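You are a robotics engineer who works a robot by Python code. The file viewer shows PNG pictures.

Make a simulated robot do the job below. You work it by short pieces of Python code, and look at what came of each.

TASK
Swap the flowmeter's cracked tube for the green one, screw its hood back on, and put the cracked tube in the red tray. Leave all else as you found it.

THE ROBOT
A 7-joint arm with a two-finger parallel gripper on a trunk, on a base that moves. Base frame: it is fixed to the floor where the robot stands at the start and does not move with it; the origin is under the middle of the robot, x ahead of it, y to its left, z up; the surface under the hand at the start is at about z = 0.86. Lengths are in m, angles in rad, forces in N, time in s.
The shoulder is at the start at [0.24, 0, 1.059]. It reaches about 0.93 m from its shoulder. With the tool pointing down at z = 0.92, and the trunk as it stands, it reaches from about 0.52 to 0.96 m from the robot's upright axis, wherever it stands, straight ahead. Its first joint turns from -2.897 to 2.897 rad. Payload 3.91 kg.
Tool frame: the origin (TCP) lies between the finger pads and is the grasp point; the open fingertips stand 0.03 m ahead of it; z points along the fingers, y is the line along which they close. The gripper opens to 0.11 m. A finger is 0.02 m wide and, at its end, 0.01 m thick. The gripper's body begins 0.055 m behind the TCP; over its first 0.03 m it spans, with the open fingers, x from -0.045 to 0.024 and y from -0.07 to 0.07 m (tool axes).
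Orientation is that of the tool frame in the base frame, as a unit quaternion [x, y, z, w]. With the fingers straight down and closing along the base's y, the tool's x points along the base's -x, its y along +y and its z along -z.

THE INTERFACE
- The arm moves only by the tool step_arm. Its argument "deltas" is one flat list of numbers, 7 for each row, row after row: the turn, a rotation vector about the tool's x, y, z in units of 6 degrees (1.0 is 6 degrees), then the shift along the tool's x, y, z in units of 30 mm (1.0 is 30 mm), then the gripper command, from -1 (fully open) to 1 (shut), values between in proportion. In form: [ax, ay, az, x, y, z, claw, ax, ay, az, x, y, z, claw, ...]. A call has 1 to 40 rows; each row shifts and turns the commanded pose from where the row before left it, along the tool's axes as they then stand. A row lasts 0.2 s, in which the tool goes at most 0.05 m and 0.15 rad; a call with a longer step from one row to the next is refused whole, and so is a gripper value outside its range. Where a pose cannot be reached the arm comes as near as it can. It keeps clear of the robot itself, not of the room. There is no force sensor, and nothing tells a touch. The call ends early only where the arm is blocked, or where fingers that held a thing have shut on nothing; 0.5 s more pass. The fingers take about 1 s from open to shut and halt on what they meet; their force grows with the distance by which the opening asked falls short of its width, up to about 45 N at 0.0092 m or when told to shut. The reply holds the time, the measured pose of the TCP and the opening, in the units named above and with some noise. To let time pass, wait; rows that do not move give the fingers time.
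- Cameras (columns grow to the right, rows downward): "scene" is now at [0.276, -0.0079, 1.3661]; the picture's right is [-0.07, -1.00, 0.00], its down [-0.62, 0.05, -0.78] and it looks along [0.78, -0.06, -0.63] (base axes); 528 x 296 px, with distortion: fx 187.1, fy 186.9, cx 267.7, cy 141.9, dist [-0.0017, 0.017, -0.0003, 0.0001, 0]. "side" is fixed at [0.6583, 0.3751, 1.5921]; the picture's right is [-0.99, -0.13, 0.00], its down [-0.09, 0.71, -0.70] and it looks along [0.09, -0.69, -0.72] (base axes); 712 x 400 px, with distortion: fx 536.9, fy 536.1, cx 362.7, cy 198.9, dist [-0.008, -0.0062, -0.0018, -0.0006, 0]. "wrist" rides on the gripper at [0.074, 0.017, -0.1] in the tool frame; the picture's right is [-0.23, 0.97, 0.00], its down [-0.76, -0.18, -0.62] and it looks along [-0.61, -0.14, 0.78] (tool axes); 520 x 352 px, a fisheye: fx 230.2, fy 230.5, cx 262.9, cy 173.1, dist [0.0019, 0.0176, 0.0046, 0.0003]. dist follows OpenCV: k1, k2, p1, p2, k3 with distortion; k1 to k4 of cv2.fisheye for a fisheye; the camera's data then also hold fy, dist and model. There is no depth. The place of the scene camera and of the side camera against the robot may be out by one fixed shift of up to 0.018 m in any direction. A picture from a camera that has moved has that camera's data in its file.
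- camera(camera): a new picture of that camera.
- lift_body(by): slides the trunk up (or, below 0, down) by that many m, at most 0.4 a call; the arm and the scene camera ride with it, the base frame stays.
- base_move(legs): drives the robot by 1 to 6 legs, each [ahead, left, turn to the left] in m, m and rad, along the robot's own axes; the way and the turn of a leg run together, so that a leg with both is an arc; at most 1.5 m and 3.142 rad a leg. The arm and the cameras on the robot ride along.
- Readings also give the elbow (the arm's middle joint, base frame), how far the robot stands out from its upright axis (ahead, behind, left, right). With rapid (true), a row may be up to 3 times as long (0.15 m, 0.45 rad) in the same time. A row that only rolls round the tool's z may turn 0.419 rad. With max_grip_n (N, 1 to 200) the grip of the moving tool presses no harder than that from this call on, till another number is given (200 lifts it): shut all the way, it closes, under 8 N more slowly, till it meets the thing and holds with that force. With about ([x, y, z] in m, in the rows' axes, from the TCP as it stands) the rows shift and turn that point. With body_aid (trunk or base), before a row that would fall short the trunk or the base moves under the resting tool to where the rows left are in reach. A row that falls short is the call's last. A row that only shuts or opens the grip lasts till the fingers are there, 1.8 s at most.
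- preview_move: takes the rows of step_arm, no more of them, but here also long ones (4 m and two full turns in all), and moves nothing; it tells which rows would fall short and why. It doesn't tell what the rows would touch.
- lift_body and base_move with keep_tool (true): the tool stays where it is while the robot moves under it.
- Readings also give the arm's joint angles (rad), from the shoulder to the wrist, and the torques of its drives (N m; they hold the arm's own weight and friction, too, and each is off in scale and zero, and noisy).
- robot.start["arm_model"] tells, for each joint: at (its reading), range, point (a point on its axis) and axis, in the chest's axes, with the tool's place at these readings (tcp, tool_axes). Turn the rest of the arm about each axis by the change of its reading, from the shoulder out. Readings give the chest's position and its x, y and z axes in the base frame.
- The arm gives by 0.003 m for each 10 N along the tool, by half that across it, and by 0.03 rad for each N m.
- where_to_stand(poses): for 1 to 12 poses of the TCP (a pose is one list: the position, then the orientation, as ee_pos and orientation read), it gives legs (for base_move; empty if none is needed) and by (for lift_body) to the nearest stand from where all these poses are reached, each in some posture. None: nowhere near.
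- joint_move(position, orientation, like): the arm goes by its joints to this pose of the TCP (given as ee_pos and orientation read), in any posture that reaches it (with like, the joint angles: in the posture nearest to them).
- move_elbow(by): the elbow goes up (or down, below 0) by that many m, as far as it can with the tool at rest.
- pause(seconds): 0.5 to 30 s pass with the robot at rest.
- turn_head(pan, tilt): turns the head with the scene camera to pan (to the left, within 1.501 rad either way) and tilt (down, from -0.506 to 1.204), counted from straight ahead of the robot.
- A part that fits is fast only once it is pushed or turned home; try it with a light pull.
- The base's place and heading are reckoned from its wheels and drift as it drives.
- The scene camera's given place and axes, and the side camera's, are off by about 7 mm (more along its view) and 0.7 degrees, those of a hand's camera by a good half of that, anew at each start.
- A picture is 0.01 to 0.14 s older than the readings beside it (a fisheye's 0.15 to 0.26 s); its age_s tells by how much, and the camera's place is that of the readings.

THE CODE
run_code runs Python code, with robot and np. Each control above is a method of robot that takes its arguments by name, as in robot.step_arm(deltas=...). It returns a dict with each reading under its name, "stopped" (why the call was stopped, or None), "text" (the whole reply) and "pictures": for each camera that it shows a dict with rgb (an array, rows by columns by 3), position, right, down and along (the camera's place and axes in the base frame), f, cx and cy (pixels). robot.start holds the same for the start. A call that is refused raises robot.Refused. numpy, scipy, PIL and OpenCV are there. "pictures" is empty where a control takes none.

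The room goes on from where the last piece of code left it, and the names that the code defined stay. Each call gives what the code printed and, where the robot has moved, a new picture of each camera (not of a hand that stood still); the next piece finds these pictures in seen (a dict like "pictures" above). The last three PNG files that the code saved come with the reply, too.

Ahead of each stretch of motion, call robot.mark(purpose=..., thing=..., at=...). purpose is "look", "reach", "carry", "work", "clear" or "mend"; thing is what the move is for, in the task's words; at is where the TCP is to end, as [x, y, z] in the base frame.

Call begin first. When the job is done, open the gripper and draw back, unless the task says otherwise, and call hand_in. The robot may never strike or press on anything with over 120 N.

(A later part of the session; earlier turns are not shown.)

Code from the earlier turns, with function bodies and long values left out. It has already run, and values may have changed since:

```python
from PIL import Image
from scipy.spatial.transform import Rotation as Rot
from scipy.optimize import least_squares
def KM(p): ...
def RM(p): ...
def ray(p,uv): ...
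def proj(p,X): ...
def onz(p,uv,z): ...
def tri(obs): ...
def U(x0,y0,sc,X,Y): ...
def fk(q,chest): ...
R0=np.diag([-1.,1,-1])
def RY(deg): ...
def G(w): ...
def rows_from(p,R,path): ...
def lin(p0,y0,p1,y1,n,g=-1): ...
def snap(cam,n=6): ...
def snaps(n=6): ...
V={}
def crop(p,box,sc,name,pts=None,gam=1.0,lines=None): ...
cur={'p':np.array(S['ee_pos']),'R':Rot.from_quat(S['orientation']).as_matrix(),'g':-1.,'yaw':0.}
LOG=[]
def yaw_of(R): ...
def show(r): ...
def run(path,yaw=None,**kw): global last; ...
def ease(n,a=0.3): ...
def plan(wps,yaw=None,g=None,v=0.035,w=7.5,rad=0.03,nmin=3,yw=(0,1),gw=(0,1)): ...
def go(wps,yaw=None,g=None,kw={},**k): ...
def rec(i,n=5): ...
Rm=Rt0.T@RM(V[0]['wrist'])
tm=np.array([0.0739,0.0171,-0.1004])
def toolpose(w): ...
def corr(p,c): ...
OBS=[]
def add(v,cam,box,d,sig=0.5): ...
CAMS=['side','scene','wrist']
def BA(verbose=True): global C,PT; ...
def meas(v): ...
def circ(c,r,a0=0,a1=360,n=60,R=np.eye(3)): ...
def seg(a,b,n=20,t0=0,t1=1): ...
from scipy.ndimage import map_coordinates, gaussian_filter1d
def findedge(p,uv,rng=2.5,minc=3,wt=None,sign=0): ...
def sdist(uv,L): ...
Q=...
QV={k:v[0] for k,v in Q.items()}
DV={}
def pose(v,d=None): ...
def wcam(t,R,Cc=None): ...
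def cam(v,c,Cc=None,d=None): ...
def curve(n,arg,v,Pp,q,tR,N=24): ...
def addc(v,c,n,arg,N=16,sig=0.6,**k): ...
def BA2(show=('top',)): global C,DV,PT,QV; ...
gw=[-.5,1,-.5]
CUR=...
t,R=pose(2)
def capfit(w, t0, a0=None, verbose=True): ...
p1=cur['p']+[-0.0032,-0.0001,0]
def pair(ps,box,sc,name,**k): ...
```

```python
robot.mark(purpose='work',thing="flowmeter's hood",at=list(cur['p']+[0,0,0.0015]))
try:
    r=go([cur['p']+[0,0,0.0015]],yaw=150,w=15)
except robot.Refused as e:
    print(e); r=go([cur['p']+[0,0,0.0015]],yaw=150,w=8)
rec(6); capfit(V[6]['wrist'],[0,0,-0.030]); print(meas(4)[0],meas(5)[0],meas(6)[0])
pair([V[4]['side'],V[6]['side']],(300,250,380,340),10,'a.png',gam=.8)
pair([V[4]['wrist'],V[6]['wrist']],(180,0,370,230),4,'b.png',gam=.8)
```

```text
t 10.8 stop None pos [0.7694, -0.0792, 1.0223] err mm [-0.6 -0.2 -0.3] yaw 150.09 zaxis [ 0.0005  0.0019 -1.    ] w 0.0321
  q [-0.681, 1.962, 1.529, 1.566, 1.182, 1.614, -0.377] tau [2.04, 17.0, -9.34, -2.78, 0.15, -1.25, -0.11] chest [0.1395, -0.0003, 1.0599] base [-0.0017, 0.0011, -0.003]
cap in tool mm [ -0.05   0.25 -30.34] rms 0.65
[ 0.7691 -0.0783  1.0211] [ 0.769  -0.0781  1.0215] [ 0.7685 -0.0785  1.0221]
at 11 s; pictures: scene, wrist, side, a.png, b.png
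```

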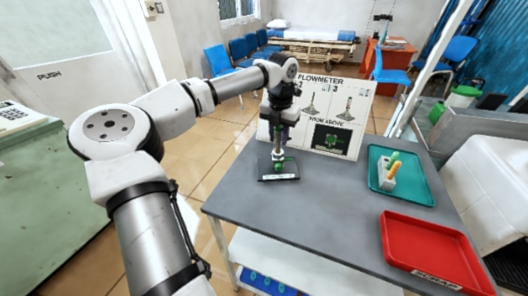

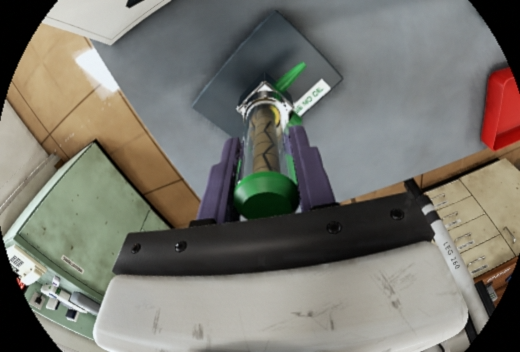

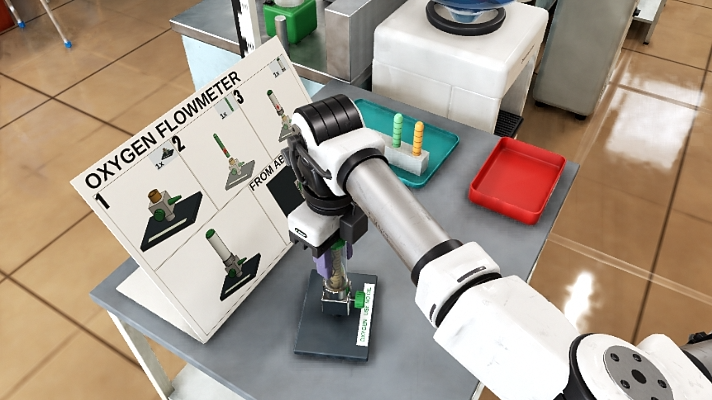

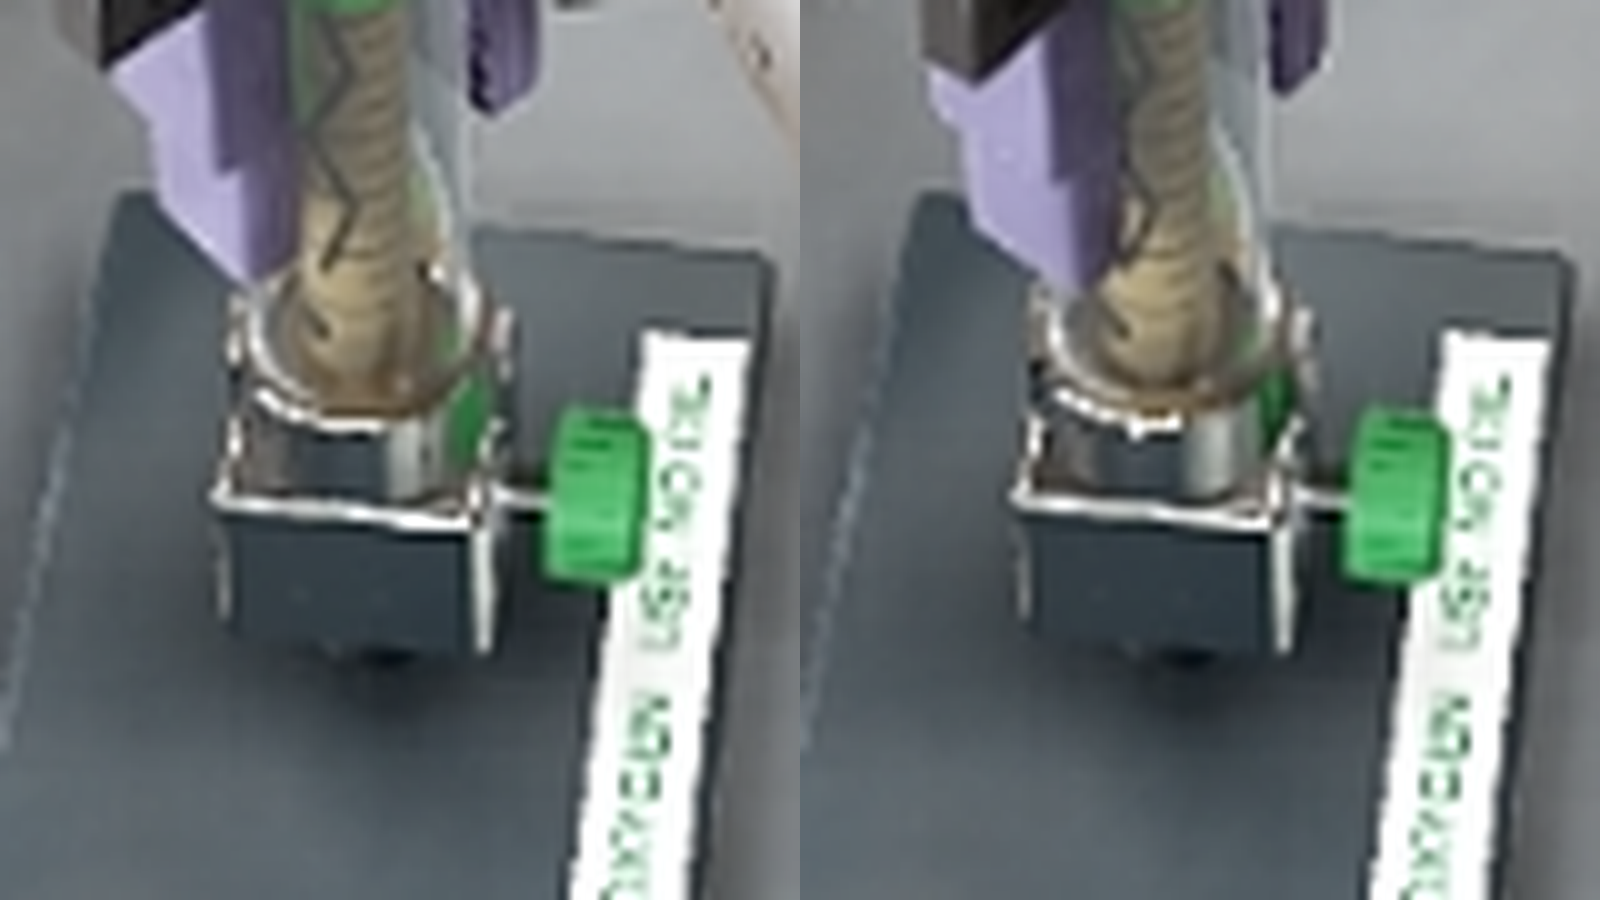

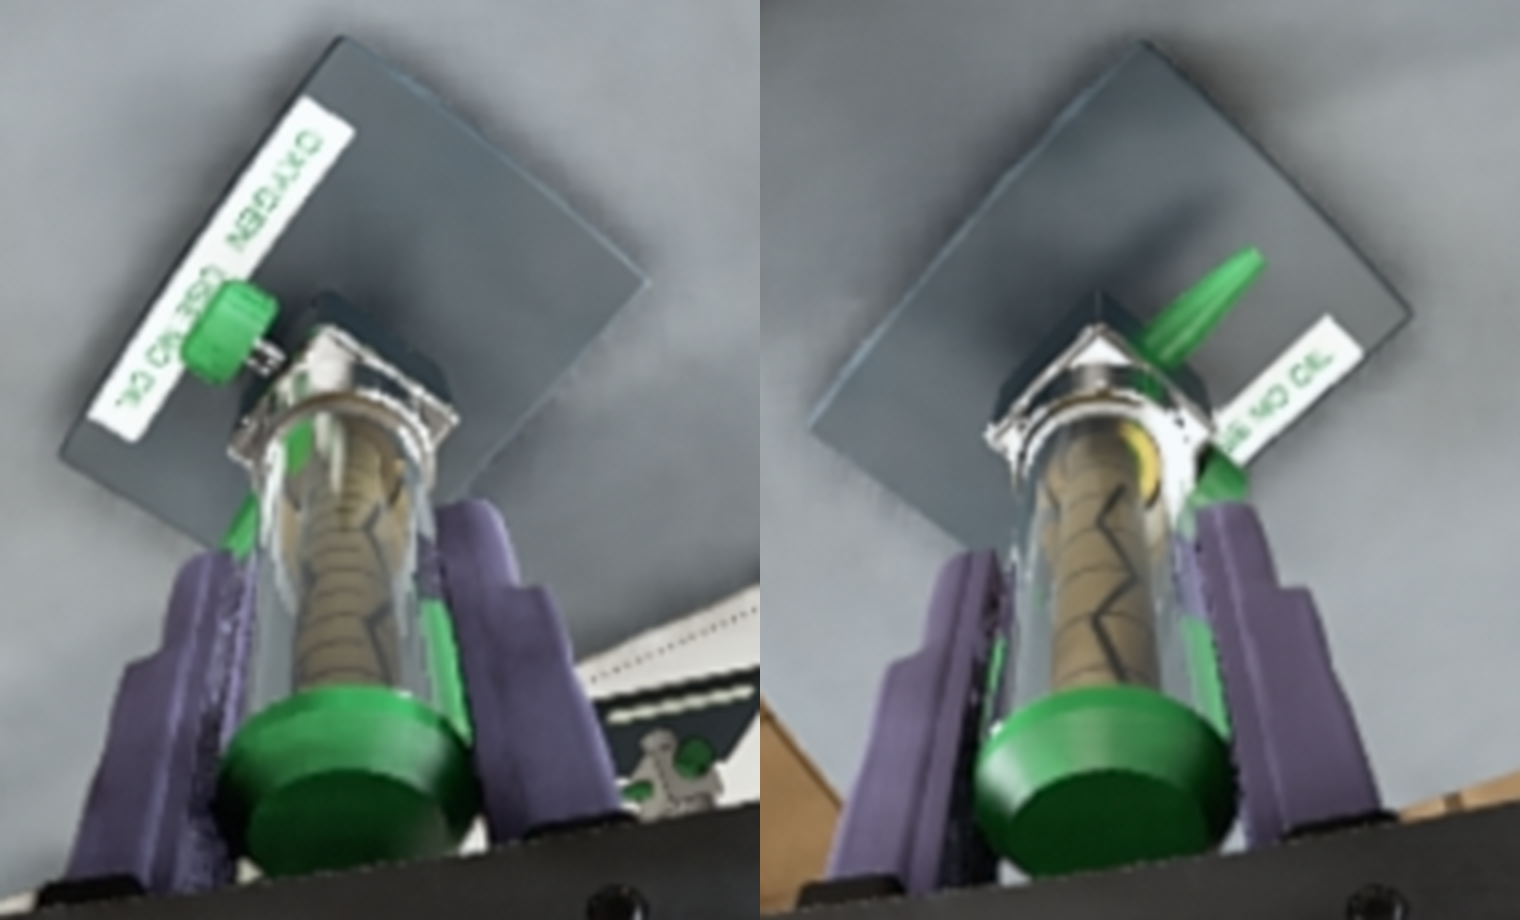

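```python
robot.mark(purpose='work',thing="flowmeter's hood",at=list(cur['p']+[-0.0006,0,0.003]))
path,yw=plan([cur['p']+[-0.0006,0.0001,0.0008]],yaw=295,w=20)
pe=path[-1][0]; path+=[(pe+[0,0,.0012],path[-1][1],1.),(pe+[0,0,.0024],path[-1][1],1.)]
print(robot.preview_move(deltas=rows_from(cur['p'],cur['R'],path))['text'])
r=run(path,yw)
rec(7); capfit(V[7]['wrist'],[0,0,-0.030]); print(meas(7)[0],cur['p'])
pair([V[4]['side'],V[7]['side']],(280,250,390,370),7,'a.png',gam=.8)
pair([V[4]['wrist'],V[7]['wrist']],(180,0,370,230),4,'b.png',gam=.8)
```

```text
every row is in reach
t 13.2 stop None pos [0.7693, -0.0789, 1.0229] err mm [-0.1  0.  -2.9] yaw -64.84 zaxis [-0.0028 -0.0006 -1.    ] w 0.0321
  q [-0.682, 1.998, 1.562, 1.564, 1.143, 1.585, -2.897] tau [2.13, 18.39, -10.46, -3.1, -0.34, -0.37, -0.13] chest [0.1404, -0.0008, 1.0583] base [-0.0017, 0.0011, -0.003]
cap in tool mm [ -0.12   0.19 -30.27] rms 0.9
[ 0.769  -0.0792  1.0224] [ 0.7694 -0.0789  1.0258]
at 13 s; pictures: scene, wrist, side, a.png, b.png
```

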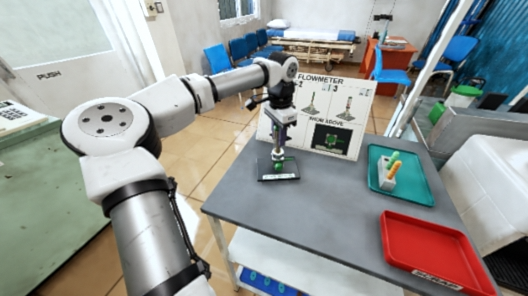

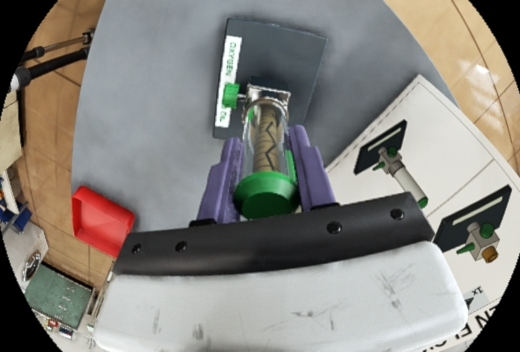

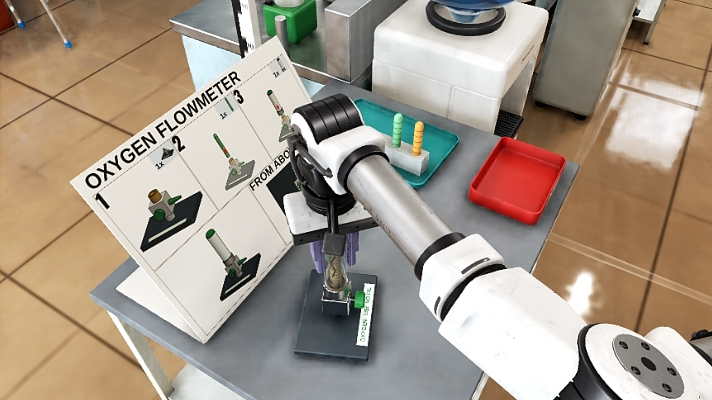

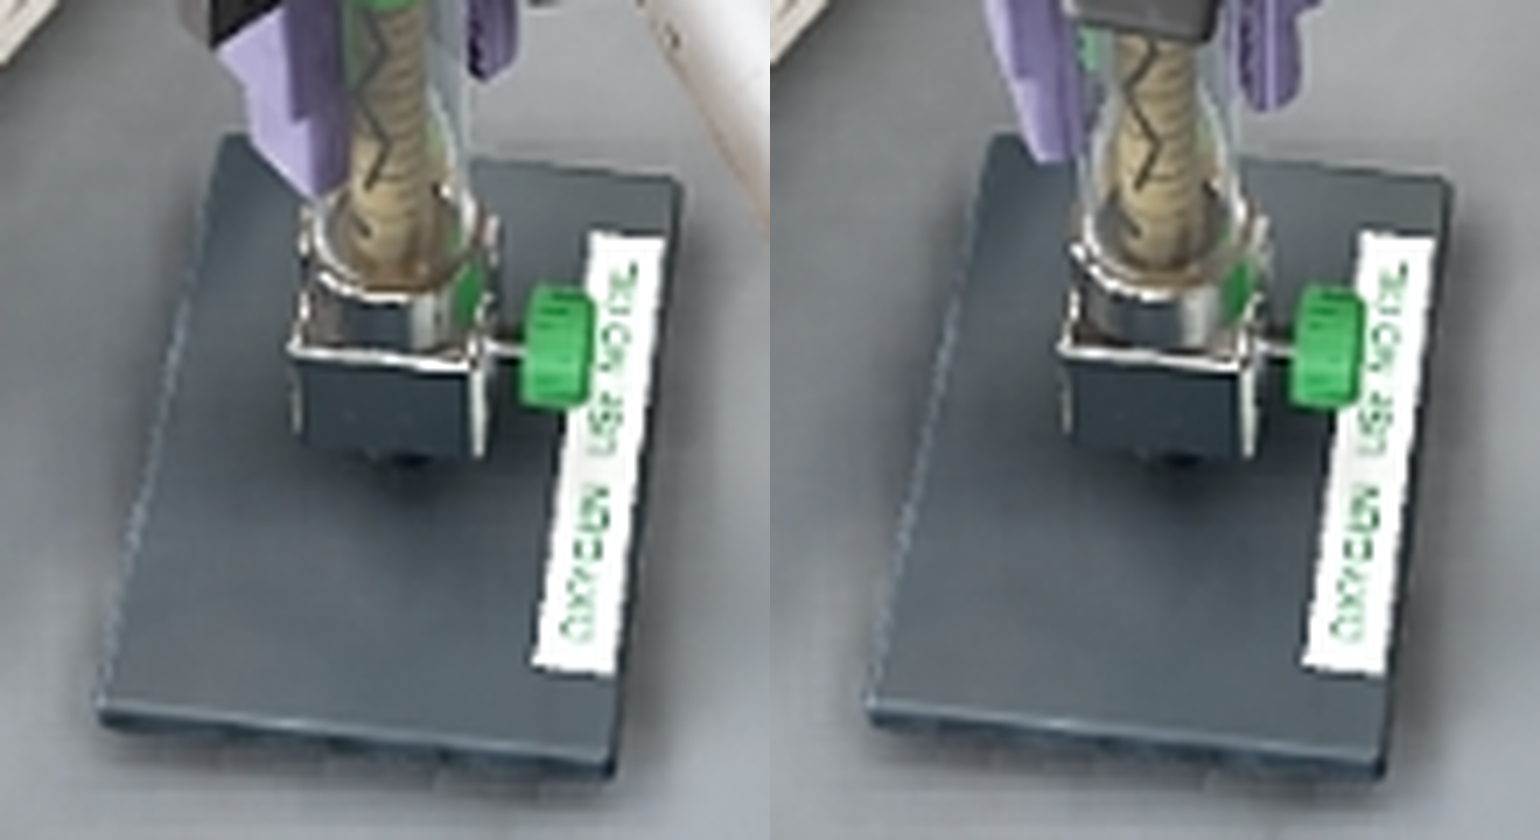

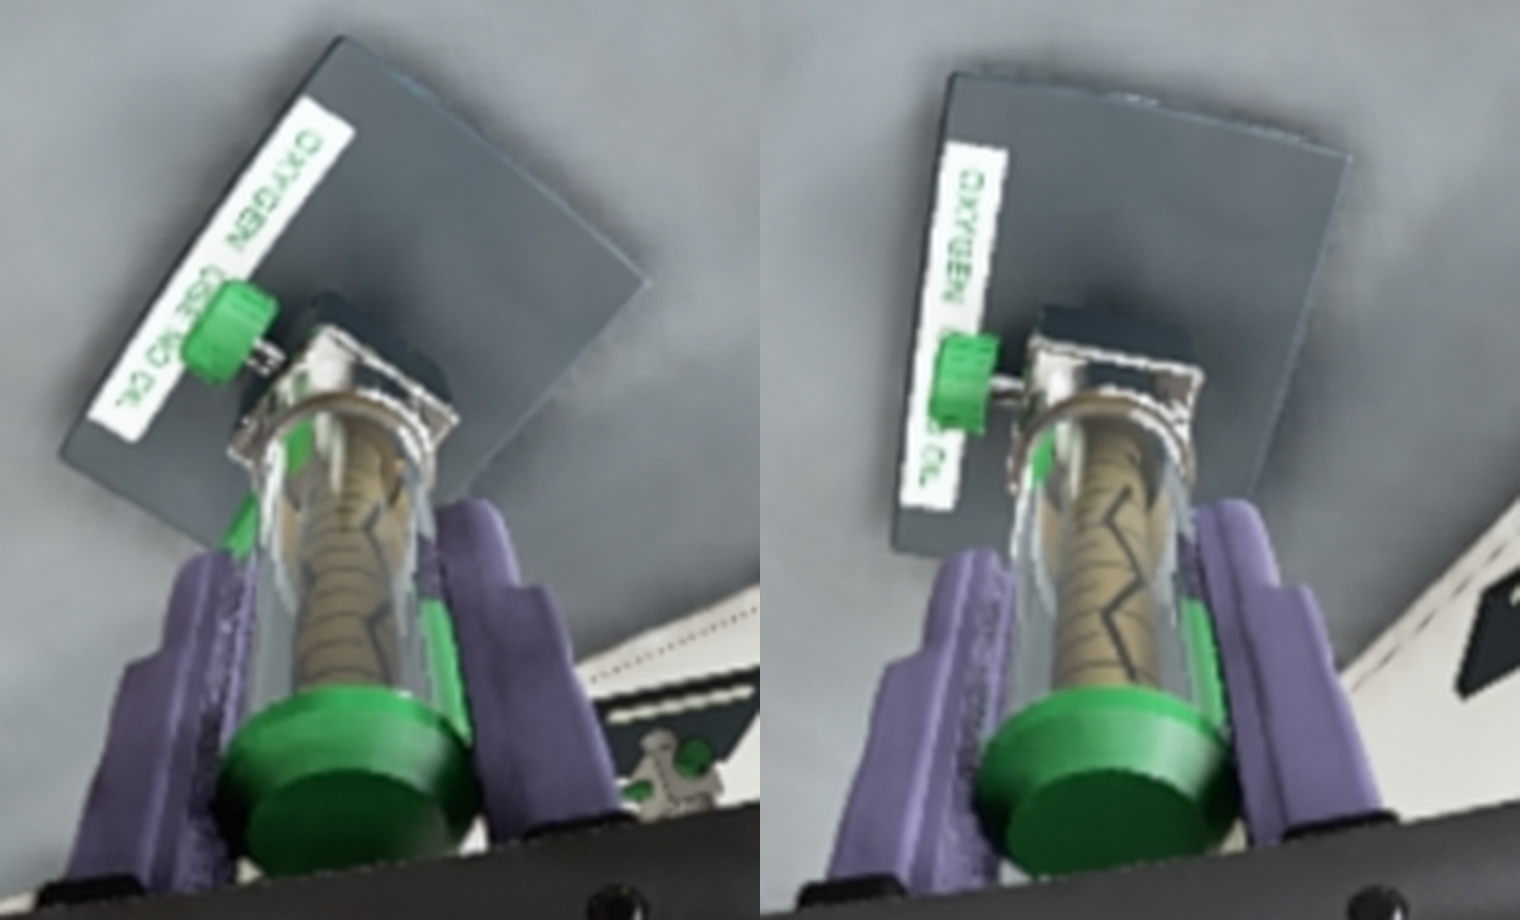

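```python
AX=np.array([0.7694,-0.0787])
robot.mark(purpose='work',thing="flowmeter's hood",at=[*AX,1.0228])
p=np.r_[AX,1.0228]
r=run([(p,cur['R'],1.),(p,cur['R'],G(0.046))])
r=go([p+[0,0,1e-5]],yaw=-40,w=22)
rec(8); print(meas(8)[0]); c=capfit(V[8]['wrist'],[0,0,-0.030])
```

```text
t 14.1 stop None pos [0.7684, -0.0797, 1.0243] err mm [-1.  -1.   1.5] yaw -65.09 zaxis [-0.0028 -0.0006 -1.    ] w 0.0463
  q [-0.682, 1.998, 1.56, 1.562, 1.143, 1.585, -2.892] tau [0.9, 15.13, -7.3, -2.79, 0.13, 0.1, -0.11] chest [0.1401, -0.001, 1.0585] base [-0.0017, 0.0011, -0.003]
t 18.0 stop None pos [0.7684, -0.0801, 1.0247] err mm [-1.  -1.4  1.9] yaw -40.13 zaxis [-0.0027 -0.0075 -1.    ] w 0.0463
  q [-0.653, 1.77, 1.335, 1.56, 1.363, 1.801, 2.885] tau [1.11, 16.68, -7.8, -0.7, 0.06, 0.1, -0.18] chest [0.1401, -0.001, 1.0581] base [-0.0017, 0.0011, -0.003]
[ 0.7686 -0.0799  1.0241]
cap in tool mm [  1.52   1.16 -29.75] rms 0.52
at 18 s; pictures: scene, wrist, side
```

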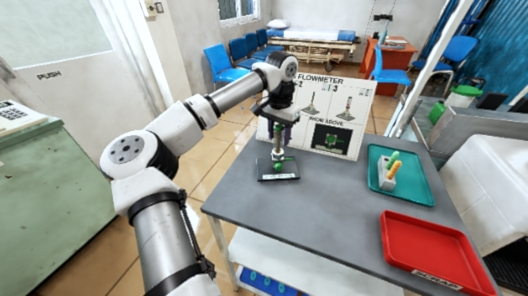

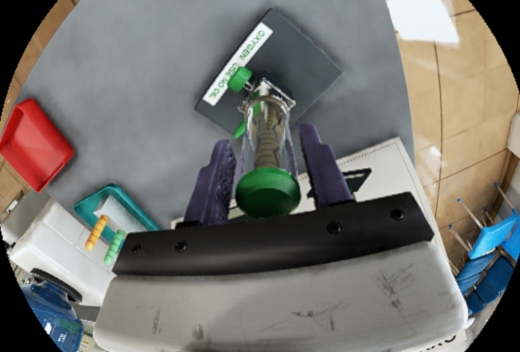

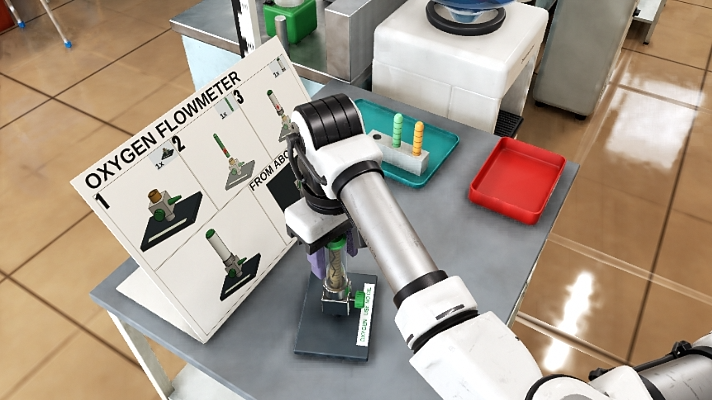

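```python
import time
add(4,'wrist',(180,0,4),{'Lnl':(305,95),'Lfl':(356,131),'Lnr':(86,414),'Lfr':(135,444),'Pnl':(345,38),'Pfl':(651,281),'Pnr':(59,456)})
add(5,'wrist',(180-190,0,4),{'Lnl':(1160,97),'Lfl':(1196,148),'Lnr':(837,340),'Lfr':(873,381),'Pnl':(1219,58),'Pfl':(1413,375),'Pnr':(792,371),'noz':(936,523)})
add(6,'wrist',(180-190,0,4),{'Lnr':(1365,353),'Lfr':(1329,314),'Pfr':(1143,41),'Pfl':(808,429),'Pnr':(1412,316),'noz':(1258,255)})
add(7,'wrist',(180-190,0,4),{'Lnl':(946,141),'Lfl':(1008,149),'Lnr':(899,505),'Lfr':(952,511),'Pnl':(952,73),'Pfl':(1355,158),'Pnr':(893,549)})
def lab(v,c='wrist',rng=2.5):
    for a,b,t0,t1,N in(('Lnl','Lnr',.05,.95,10),('Lfl','Lfr',.05,.4,5),('Lnl','Lfl',.2,.8,3),('Lnr','Lfr',.2,.8,3)): addc(v,c,'line',(a,b,t0,t1),N=N,rng=rng,minc=20)
def capc(v,rng=2.5):
    y=yaw_of(pose(v)[1]); addc(v,'wrist','captop',(80+y,240+y),rng=rng); addc(v,'wrist','caplow',(115+y,230+y),wt=gw,rng=rng)
t0=time.time()
BA2(())
for v in(3,4,5,7,8,2,1): lab(v,rng=3)
for v in(3,8,4,5,6,7):
    if v>4: Q['h%d'%v]=({5:.0001,6:.001,7:.0017,8:.0017}[v],.001 if v>5 else .0001)
_curve=curve
def curve(n,arg,v,Pp,q,tR,N=24):
    X=_curve(n,arg,v,Pp,q,tR,N)
    return X+[0,0,q.get('h%s'%v,Q.get('h%s'%v,(0,))[0])] if n[:3]=='cap' else X
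for v in(3,8,4,5,6,7): capc(v,4)
BA2(('top','gtop','Pnl','Pnr','Pfl','Pfr'))
print(time.time()-t0)
for v in(3,4,5,6,7,8):
    t,R=pose(v); print(v,'axis in tool',(R.T@(np.r_[PT['top'][:2],t[2]]-t)*1e3).round(2),R[:,2])
```

```text
0 side Pfr [-0.1  1.4]
0 side Pfl [ 0.2 -1.3]
0 side F-- [ 1.1 -0.4]
1 scene Lfl [0. 1.]
0 scene F-- [ 0.1 -1.4]
0 wrist F+- [-0.2 -1.1]
5 wrist Pfl [-0.9  1.1]
6 wrist Pfr [ 2.6 -0.3]
6 wrist Pfl [-2.3 -6. ]
6 wrist Pnr [-0.2  2.1]
6 wrist noz [ 1.6 -0. ]
7 wrist Pfl [-1.2 -0.3]
0 wrist far (-1, 0.025, -0.02) 11 mean 0.43 sd 0.88
0 wrist tip (1,) 6 mean 0.30 sd 0.79
1 wrist far (-1, 0.025, -0.02) 11 mean -0.20 sd 0.62
1 wrist far (1, 0.025, -0.005) 6 mean 0.06 sd 0.47
2 wrist far (1, 0.025, -0.005) 8 mean 0.24 sd 0.89
{'side': array([-0.0093, -0.0052,  0.0112, -0.0034, -0.006 , -0.0073]), 'scene': array([ 0.0052, -0.0119,  0.0131,  0.0055, -0.0087, -0.0134]), 'wrist': array([-0.0015, -0.0016, -0.0066,  0.0019, -0.0004, -0.0064])} cost 132.45336411211184 
sig wrist [0.0003 0.0005 0.0009 0.0023 0.0018 0.0014] 
 {'zt': 0.8616, 'zp': 0.8714, 'rt': 0.0118, 'rc': 0.016, 'dz': 0.0093, 'fa': 0.0096, 'fz': 0.03, 'fy': 0.0005, 'w0': 0.0, 'w1': 0.0, 'w2': 0.0, 'w4': 0.0, 'w5': 0.0, 'w6': 0.0, 'w7': 0.0}
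dv 0 [-0.  -0.  -0.2 -0.1  0.2 -0.2] [ 0.5353 -0.1473  1.2099]
dv 1 [-1.4 -0.5  0.1 -1.1  2.3  0.9] [ 0.7464 -0.0798  1.104 ]
dv 2 [-0.   0.4  0.2  0.3  0.1  0.7] [ 0.773  -0.0781  1.0212]
dv 4 [ 0.2 -0.  -0.  -0.1 -0.2  0.7] [ 0.7693 -0.0783  1.0211]
dv 5 [  0.1  -0.1  -0.1  -0.   -0.2 -10.8] [ 0.7691 -0.0782  1.0213]
dv 6 [-0.4 -0.2  0.2 -0.2  0.4 -1.8] [ 0.7681 -0.0787  1.0223]
dv 7 [ 1.1  0.6 -0.2  0.4 -0.6  0.1] [ 0.77   -0.0785  1.0222]
0 side Pfr [-0.1  1.3]
0 side Pfl [ 0.2 -1.3]
0 side F-- [ 1.2 -0.5]
1 scene Lfl [0.1 1. ]
1 scene F+- [1.  0.4]
0 scene F-- [ 0.1 -1.5]
0 wrist F+- [-0.3 -1.2]
5 wrist Lnr [-0.6 -1.1]
6 wrist Lnr [-0.   1.4]
6 wrist Pfr [ 3.  -0.3]
6 wrist Pfl [-2.2 -5.8]
6 wrist Pnr [-0.1  2.3]
6 wrist noz [2.2 0. ]
7 wrist Pfl [-1.1 -0.2]
0 wrist far (-1, 0.025, -0.02) 11 mean 0.45 sd 0.87
0 wrist tip (1,) 6 mean 0.22 sd 0.80
1 wrist far (-1, 0.025, -0.02) 11 mean -0.13 sd 0.58
1 wrist far (1, 0.025, -0.005) 6 mean 0.16 sd 0.48
2 wrist far (1, 0.025, -0.005) 8 mean 0.34 sd 0.91
7 wrist line ('Lnl', 'Lfl', 0.2, 0.8) 3 mean 0.40 sd 0.08
8 wrist line ('Lnl', 'Lnr', 0.05, 0.95) 8 mean 0.13 sd 1.15
8 wrist line ('Lfl', 'Lfr', 0.05, 0.4) 5 mean -0.72 sd 0.72
8 wrist line ('Lnl', 'Lfl', 0.2, 0.8) 3 mean -0.58 sd 0.20
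3 wrist caplow (np.float64(74.95387937236038), np.float64(189.95387937236038)) 16 mean 0.43 sd 1.22
8 wrist captop (np.float64(39.845843458385936), np.float64(199.84584345838593)) 14 mean 0.38 sd 1.27
5 wrist caplow (np.float64(94.09944293412629), np.float64(209.0994429341263)) 15 mean 0.21 sd 0.92
7 wrist caplow (np.float64(50.193422788571795), np.float64(165.1934227885718)) 16 mean -0.11 sd 1.09
{'side': array([-0.0077, -0.007 ,  0.0121, -0.0058, -0.0078, -0.0072]), 'scene': array([ 0.0066, -0.0119,  0.0137,  0.0059, -0.0111, -0.0121]), 'wrist': array([-0.0021, -0.0016, -0.0064,  0.0019,  0.003 , -0.0058])} cost 222.64473550978704 
sig wrist [0.0002 0.0005 0.0009 0.0022 0.0015 0.0013] 
 {'zt': 0.863, 'zp': 0.8719, 'rt': 0.0119, 'rc': 0.0162, 'dz': 0.0092, 'fa': 0.0096, 'fz': 0.0301, 'fy': 0.0005, 'w0': 0.0, 'w1': 0.0, 'w2': 0.0, 'w4': -0.0, 'w5': -0.0, 'w6': 0.0, 'w7': 0.0, 'h8': 0.0017, 'h5': 0.0001, 'h6': 0.0015, 'h7': 0.0013, 'w3': 0.0, 'w8': 0.0}
dv 0 [-0.  -0.2 -0.3 -0.6  0.2 -0.6] [ 0.5353 -0.1475  1.2098]
dv 1 [-1.8 -0.7  0.3 -0.9  4.   1.1] [ 0.746  -0.08    1.1041]
dv 2 [-0.3  0.6  0.5  0.8  0.3  0.4] [ 0.7727 -0.078   1.0215]
dv 3 [ 0.  -0.2 -0.2  0.2 -1.  -0.1] [ 0.7693 -0.0781  1.021 ]
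dv 4 [-0.  -0.  -0.   0.5 -0.5  0.5] [ 0.7691 -0.0783  1.0211]
dv 5 [  0.   -0.2  -0.3  -0.2  -0.3 -15.8] [ 0.769  -0.0783  1.0212]
dv 6 [ 0.2  0.7  0.2 -0.5  1.2 -2.4] [ 0.7686 -0.0779  1.0223]
dv 7 [ 0.2  0.8 -0.1  0.9 -2.7 -0.2] [ 0.7692 -0.0783  1.0222]
dv 8 [ 0.4 -0.1  0.1 -9.2  2.   1.2] [ 0.769  -0.08    1.0242]
Pfl [ 0.8213 -0.0037  0.8719] [0.0006 0.0006 0.0012]
Pfr [ 0.8251 -0.1487  0.8719] [0.0008 0.0013 0.0013]
Pnl [ 0.7149 -0.0059  0.8719] [0.0005 0.0005 0.0012]
Pnr [ 0.718  -0.1531  0.8718] [0.0005 0.0006 0.0012]
gtop [ 0.7153 -0.4501  0.9685] [0.0016 0.0031 0.0028]
top [ 0.769  -0.0782  1.0516] [0.0003 0.0003 0.0008]
25.034609079360962
3 axis in tool [ 0.21 -0.27  0.  ] [-0.0015 -0.0035 -1.    ]
4 axis in tool [ 0.16  0.06 -0.  ] [-0.0004 -0.0028 -1.    ]
5 axis in tool [ 0.08  0.07 -0.  ] [-0.0002 -0.0025 -1.    ]
6 axis in tool [ 0.45  0.09 -0.  ] [-0.0001  0.0028 -1.    ]
7 axis in tool [ 0.22 -0.11  0.  ] [ 0.0001  0.0019 -1.    ]
8 axis in tool [ 1.21  1.36 -0.03] [-0.0051 -0.0152 -0.9999]
at 18 s; pictures: none, as the robot has not moved
```

```python
def settle(i,n=5):
    global last
    r0=LOG[-1]; r=robot.pause(seconds=0.5); last=r; LOG.append({k:v for k,v in r.items() if k!='pictures'}); LOG[-1]['cmd']=cur['p'].copy(); show(r); rec(i,n); print('  meas',meas(i)[0],'cmd',cur['p'])
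settle(9); capfit(V[9]['wrist'],[0,0,-0.029])
pair([V[3]['wrist'],V[9]['wrist']],(180,0,370,230),4,'b.png',gam=.8)
```

```text
t 18.5 stop None pos [0.7684, -0.0802, 1.0246] err mm [-1.  -1.5  1.8] yaw -39.88 zaxis [-0.0046 -0.0068 -1.    ] w 0.0463
  q [-0.653, 1.77, 1.335, 1.56, 1.363, 1.801, 2.882] tau [0.51, 17.14, -7.81, -0.5, 0.0, 0.04, -0.16] chest [0.1401, -0.001, 1.0581] base [-0.0017, 0.0011, -0.003]
  meas [ 0.7685 -0.0804  1.0235] cmd [ 0.7694 -0.0787  1.0228]
cap in tool mm [  0.52   0.65 -29.06] rms 0.69
at 19 s; pictures: scene, wrist, side, b.png
```

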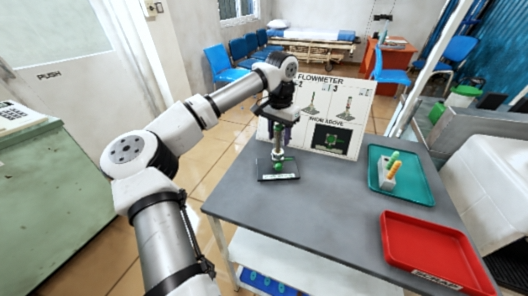

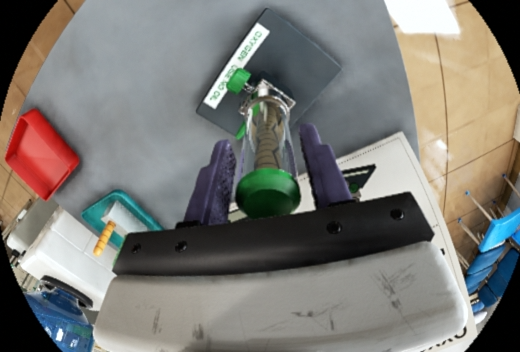

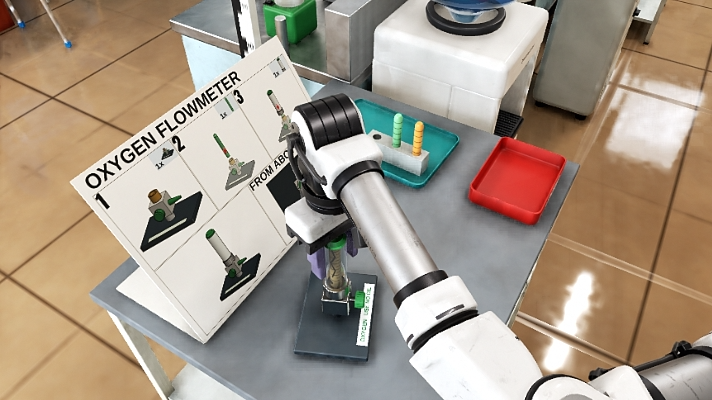

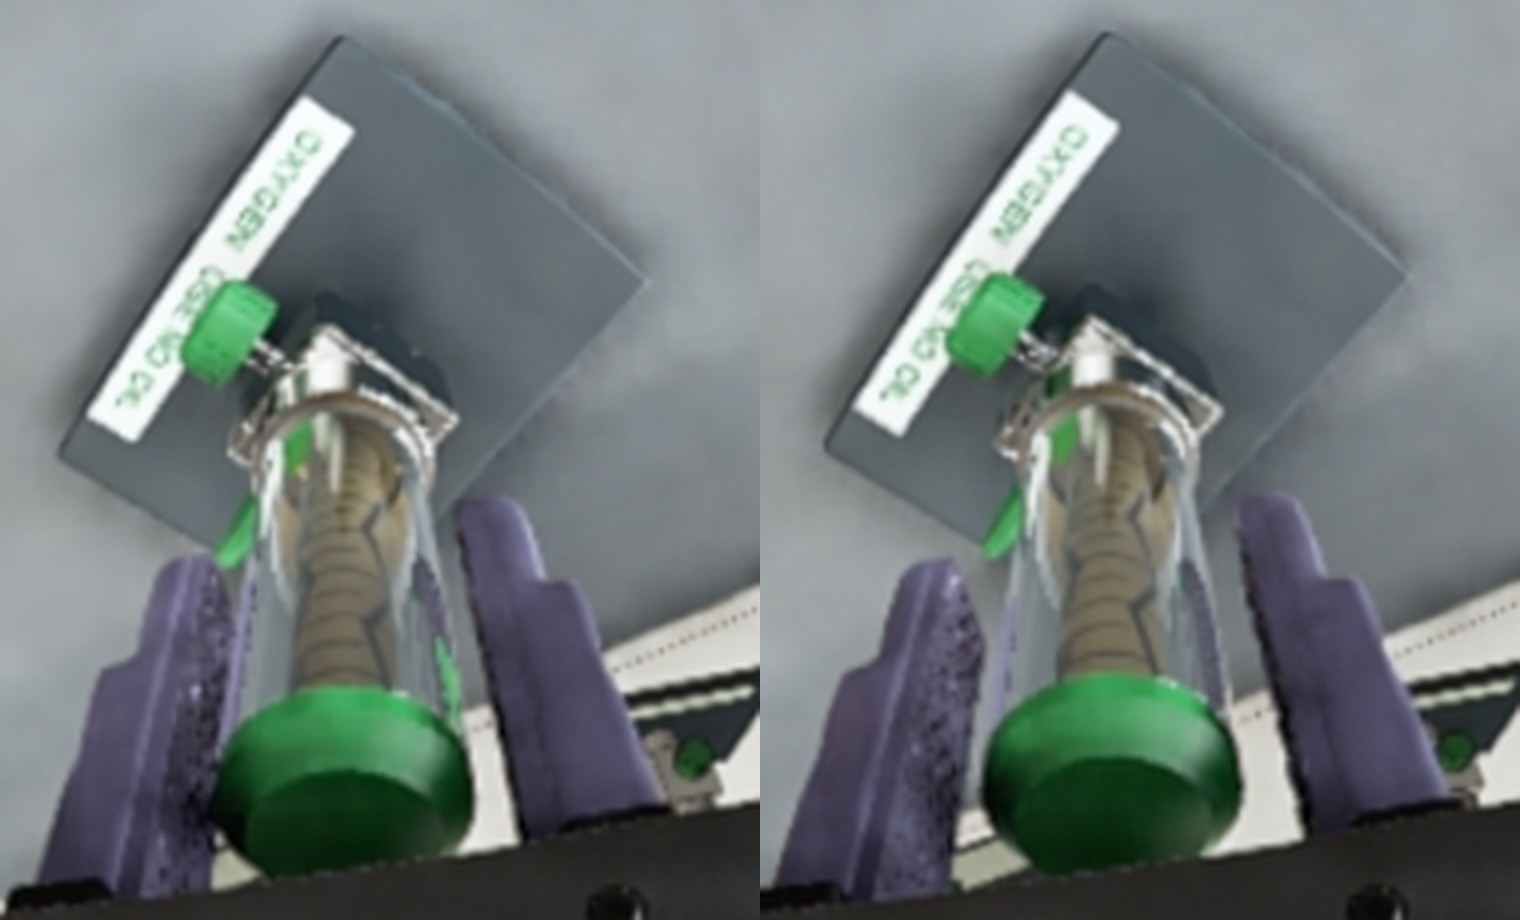

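```python
def sync(i):
    t,R=meas(i); cur['p'],cur['R']=t,R
sync(9)
AX=np.array([0.769,-0.0785])
p=np.r_[AX,1.0226]
robot.mark(purpose='work',thing="flowmeter's hood",at=[*AX,1.027])
r=run([(p,RY(-40),G(0.04)),(p,RY(-40),1.)])
rec(10); print(meas(10)[0]); capfit(V[10]['wrist'],[0,0,-0.030])
r=go([p+[0,0,0.0025]],yaw=130,w=20)
rec(11); print(meas(11)[0],cur['p'])
```

```text
t 19.8 stop None pos [0.7688, -0.0775, 1.0215] err mm [-0.2  1.  -1.1] yaw -39.99 zaxis [ 0.0026  0.0012 -1.    ] w 0.0316
  q [-0.658, 1.772, 1.337, 1.567, 1.368, 1.798, 2.882] tau [-0.28, 16.9, -7.69, -1.75, 0.28, 0.4, -0.04] chest [0.1401, -0.0013, 1.0581] base [-0.0017, 0.0011, -0.003]
[ 0.769  -0.0784  1.0228]
cap in tool mm [ -0.53   0.14 -30.35] rms 0.82
t 22.3 stop None pos [0.7702, -0.0791, 1.0233] err mm [ 1.2 -0.6 -1.8] yaw 129.59 zaxis [ 0. -0. -1.] w 0.0316
  q [-0.682, 1.958, 1.518, 1.562, 1.183, 1.623, -0.019] tau [-1.6, 17.45, -7.4, -3.61, 0.6, 0.94, -0.22] chest [0.1404, -0.0013, 1.058] base [-0.0017, 0.0011, -0.003]
[ 0.7694 -0.0793  1.023 ] [ 0.769  -0.0785  1.0251]
at 22 s; pictures: scene, wrist, side
```

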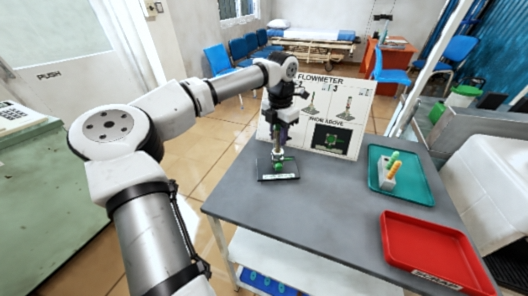

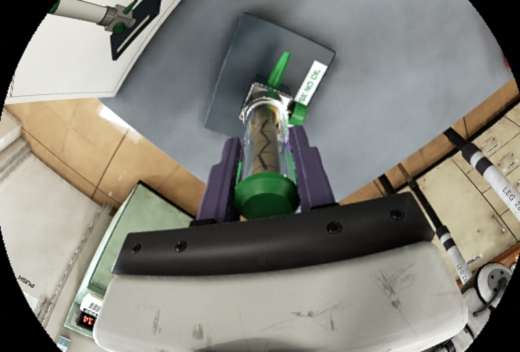

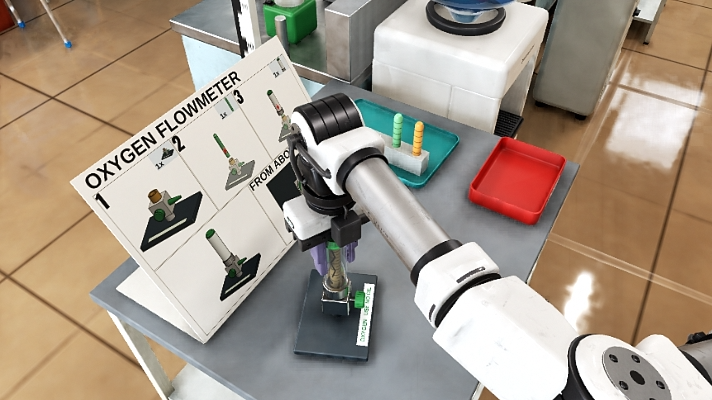

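```python
r=go([cur['p']+[0.0004,-0.0004,0.001]],yaw=295,w=20)
settle(12); capfit(V[12]['wrist'],[0,0,-0.030])
pair([V[4]['side'],V[7]['side'],V[12]['side']],(305,260,375,330),8,'a.png',gam=.8)
pair([V[7]['wrist'],V[12]['wrist']],(205,50,335,230),6,'b.png',gam=.8)
```

```text
t 24.8 stop None pos [0.7694, -0.0778, 1.0239] err mm [ 0.   1.1 -2.2] yaw -65.09 zaxis [ 0.  0. -1.] w 0.0316
  q [-0.682, 1.963, 1.525, 1.564, 1.18, 1.618, -2.904] tau [-0.97, 17.09, -8.0, -3.76, 0.77, -0.13, -0.2] chest [0.1403, 0.0003, 1.0589] base [-0.0017, 0.0011, -0.003]
t 25.3 stop None pos [0.7694, -0.0777, 1.0239] err mm [ 0.   1.2 -2.2] yaw -64.93 zaxis [ 0.  0. -1.] w 0.0316
  q [-0.682, 1.963, 1.525, 1.564, 1.178, 1.618, -2.904] tau [-0.58, 17.02, -7.75, -3.87, 0.9, -0.03, -0.17] chest [0.1403, 0.0003, 1.0588] base [-0.0017, 0.0011, -0.003]
  meas [ 0.769  -0.0782  1.0234] cmd [ 0.7694 -0.0789  1.0261]
cap in tool mm [ -0.52  -0.09 -30.21] rms 0.81
at 25 s; pictures: scene, wrist, side, a.png, b.png
```

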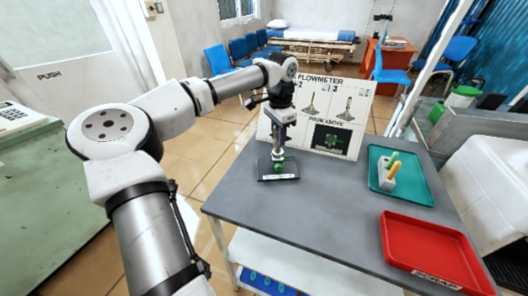

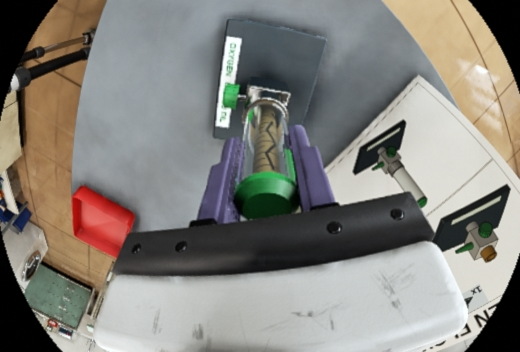

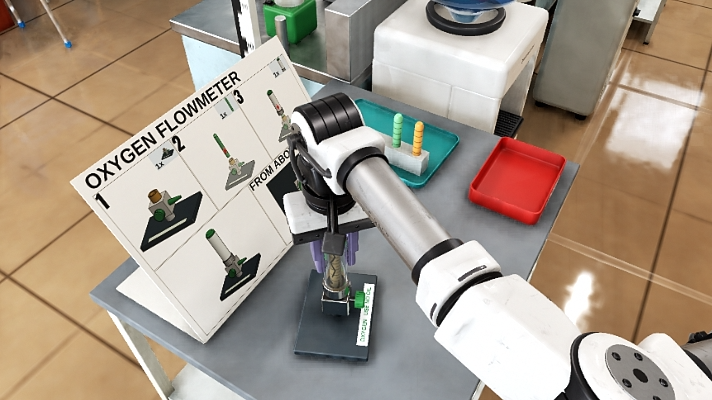

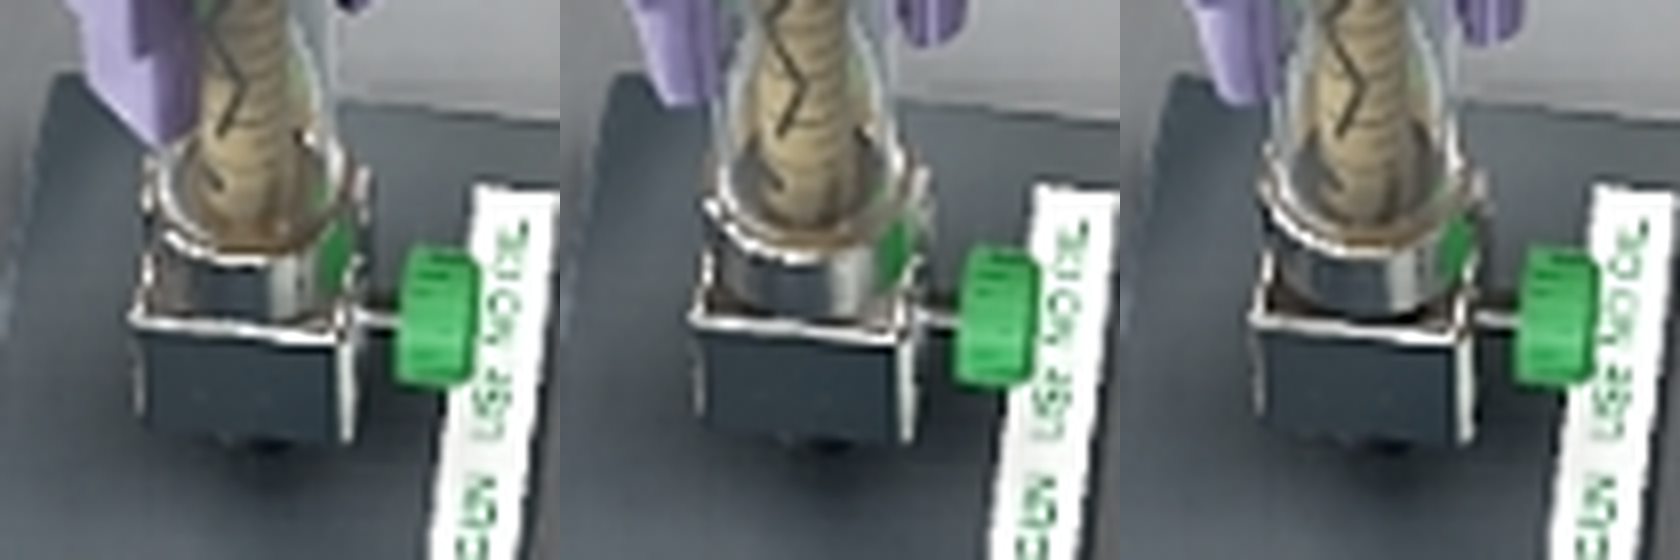

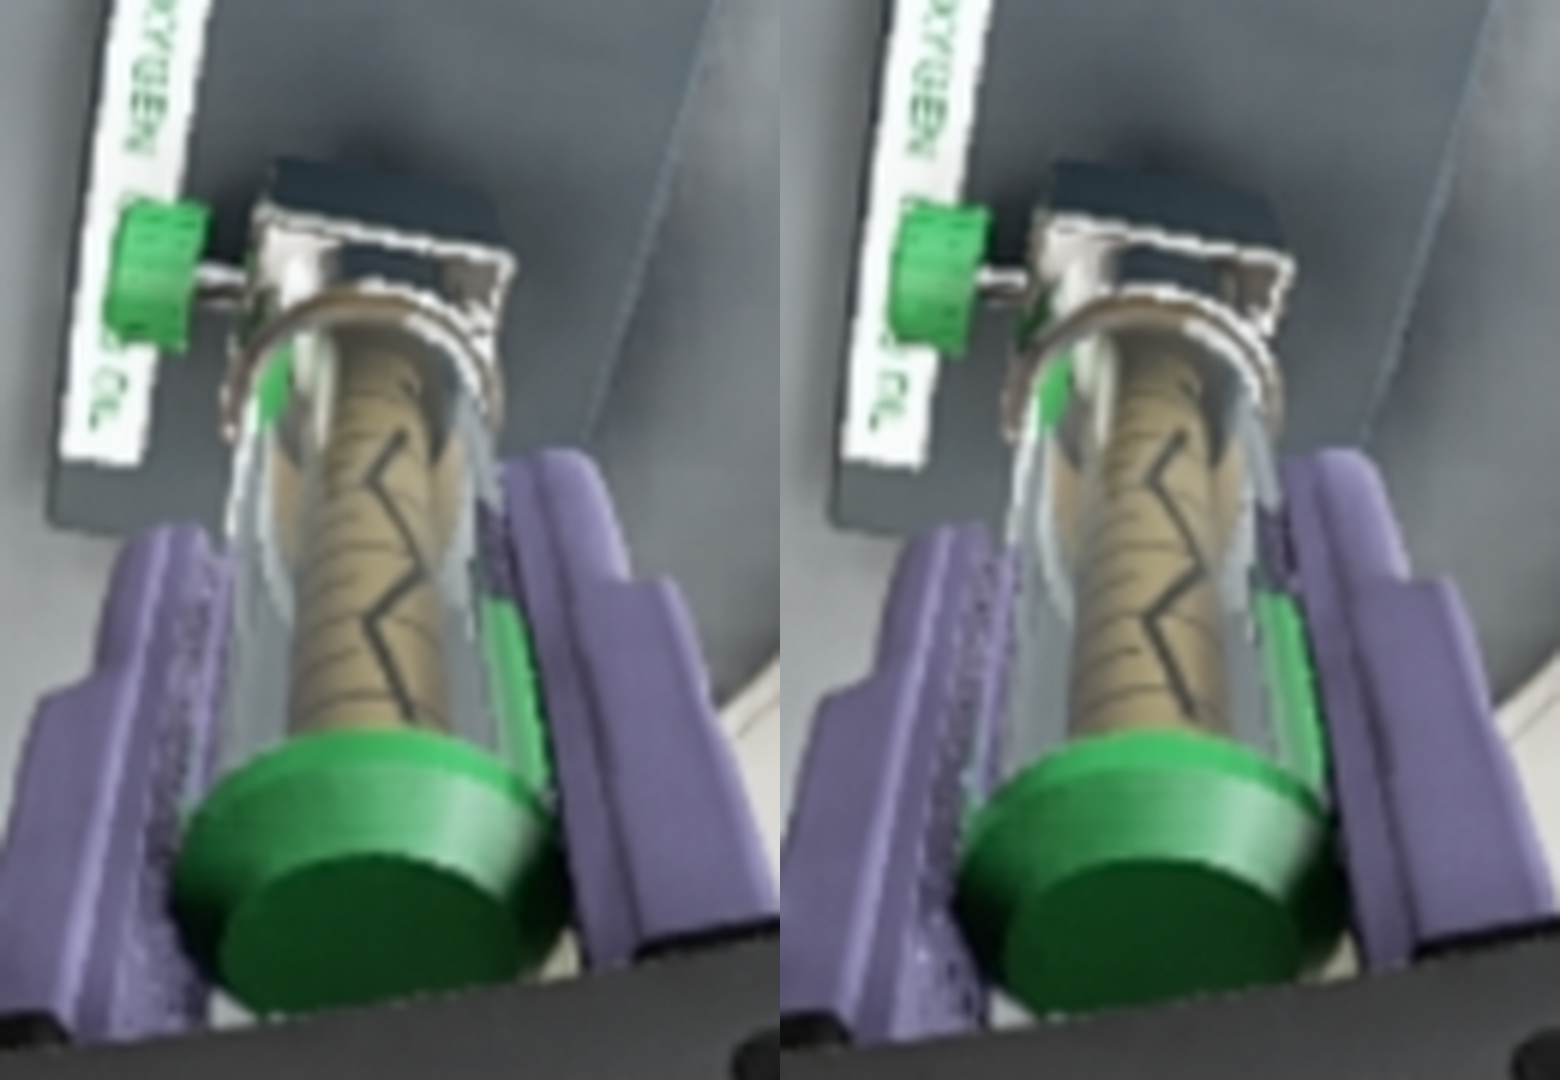

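```python
r=run([(cur['p']+[0,0,0.002],cur['R'],1.)])
rec(13); print(meas(13)[0],cur['p'])
```

```text
t 25.7 stop None pos [0.7694, -0.0777, 1.0239] err mm [ 0.   1.2 -4.2] yaw -64.93 zaxis [ 0.  0. -1.] w 0.0316
  q [-0.684, 1.963, 1.525, 1.564, 1.178, 1.618, -2.904] tau [-1.28, 18.92, -9.73, -4.39, 0.9, 0.08, -0.16] chest [0.1405, 0.0003, 1.0587] base [-0.0017, 0.0011, -0.003]
[ 0.7691 -0.0779  1.0234] [ 0.7694 -0.0789  1.0281]
at 26 s; pictures: scene, wrist, side
```

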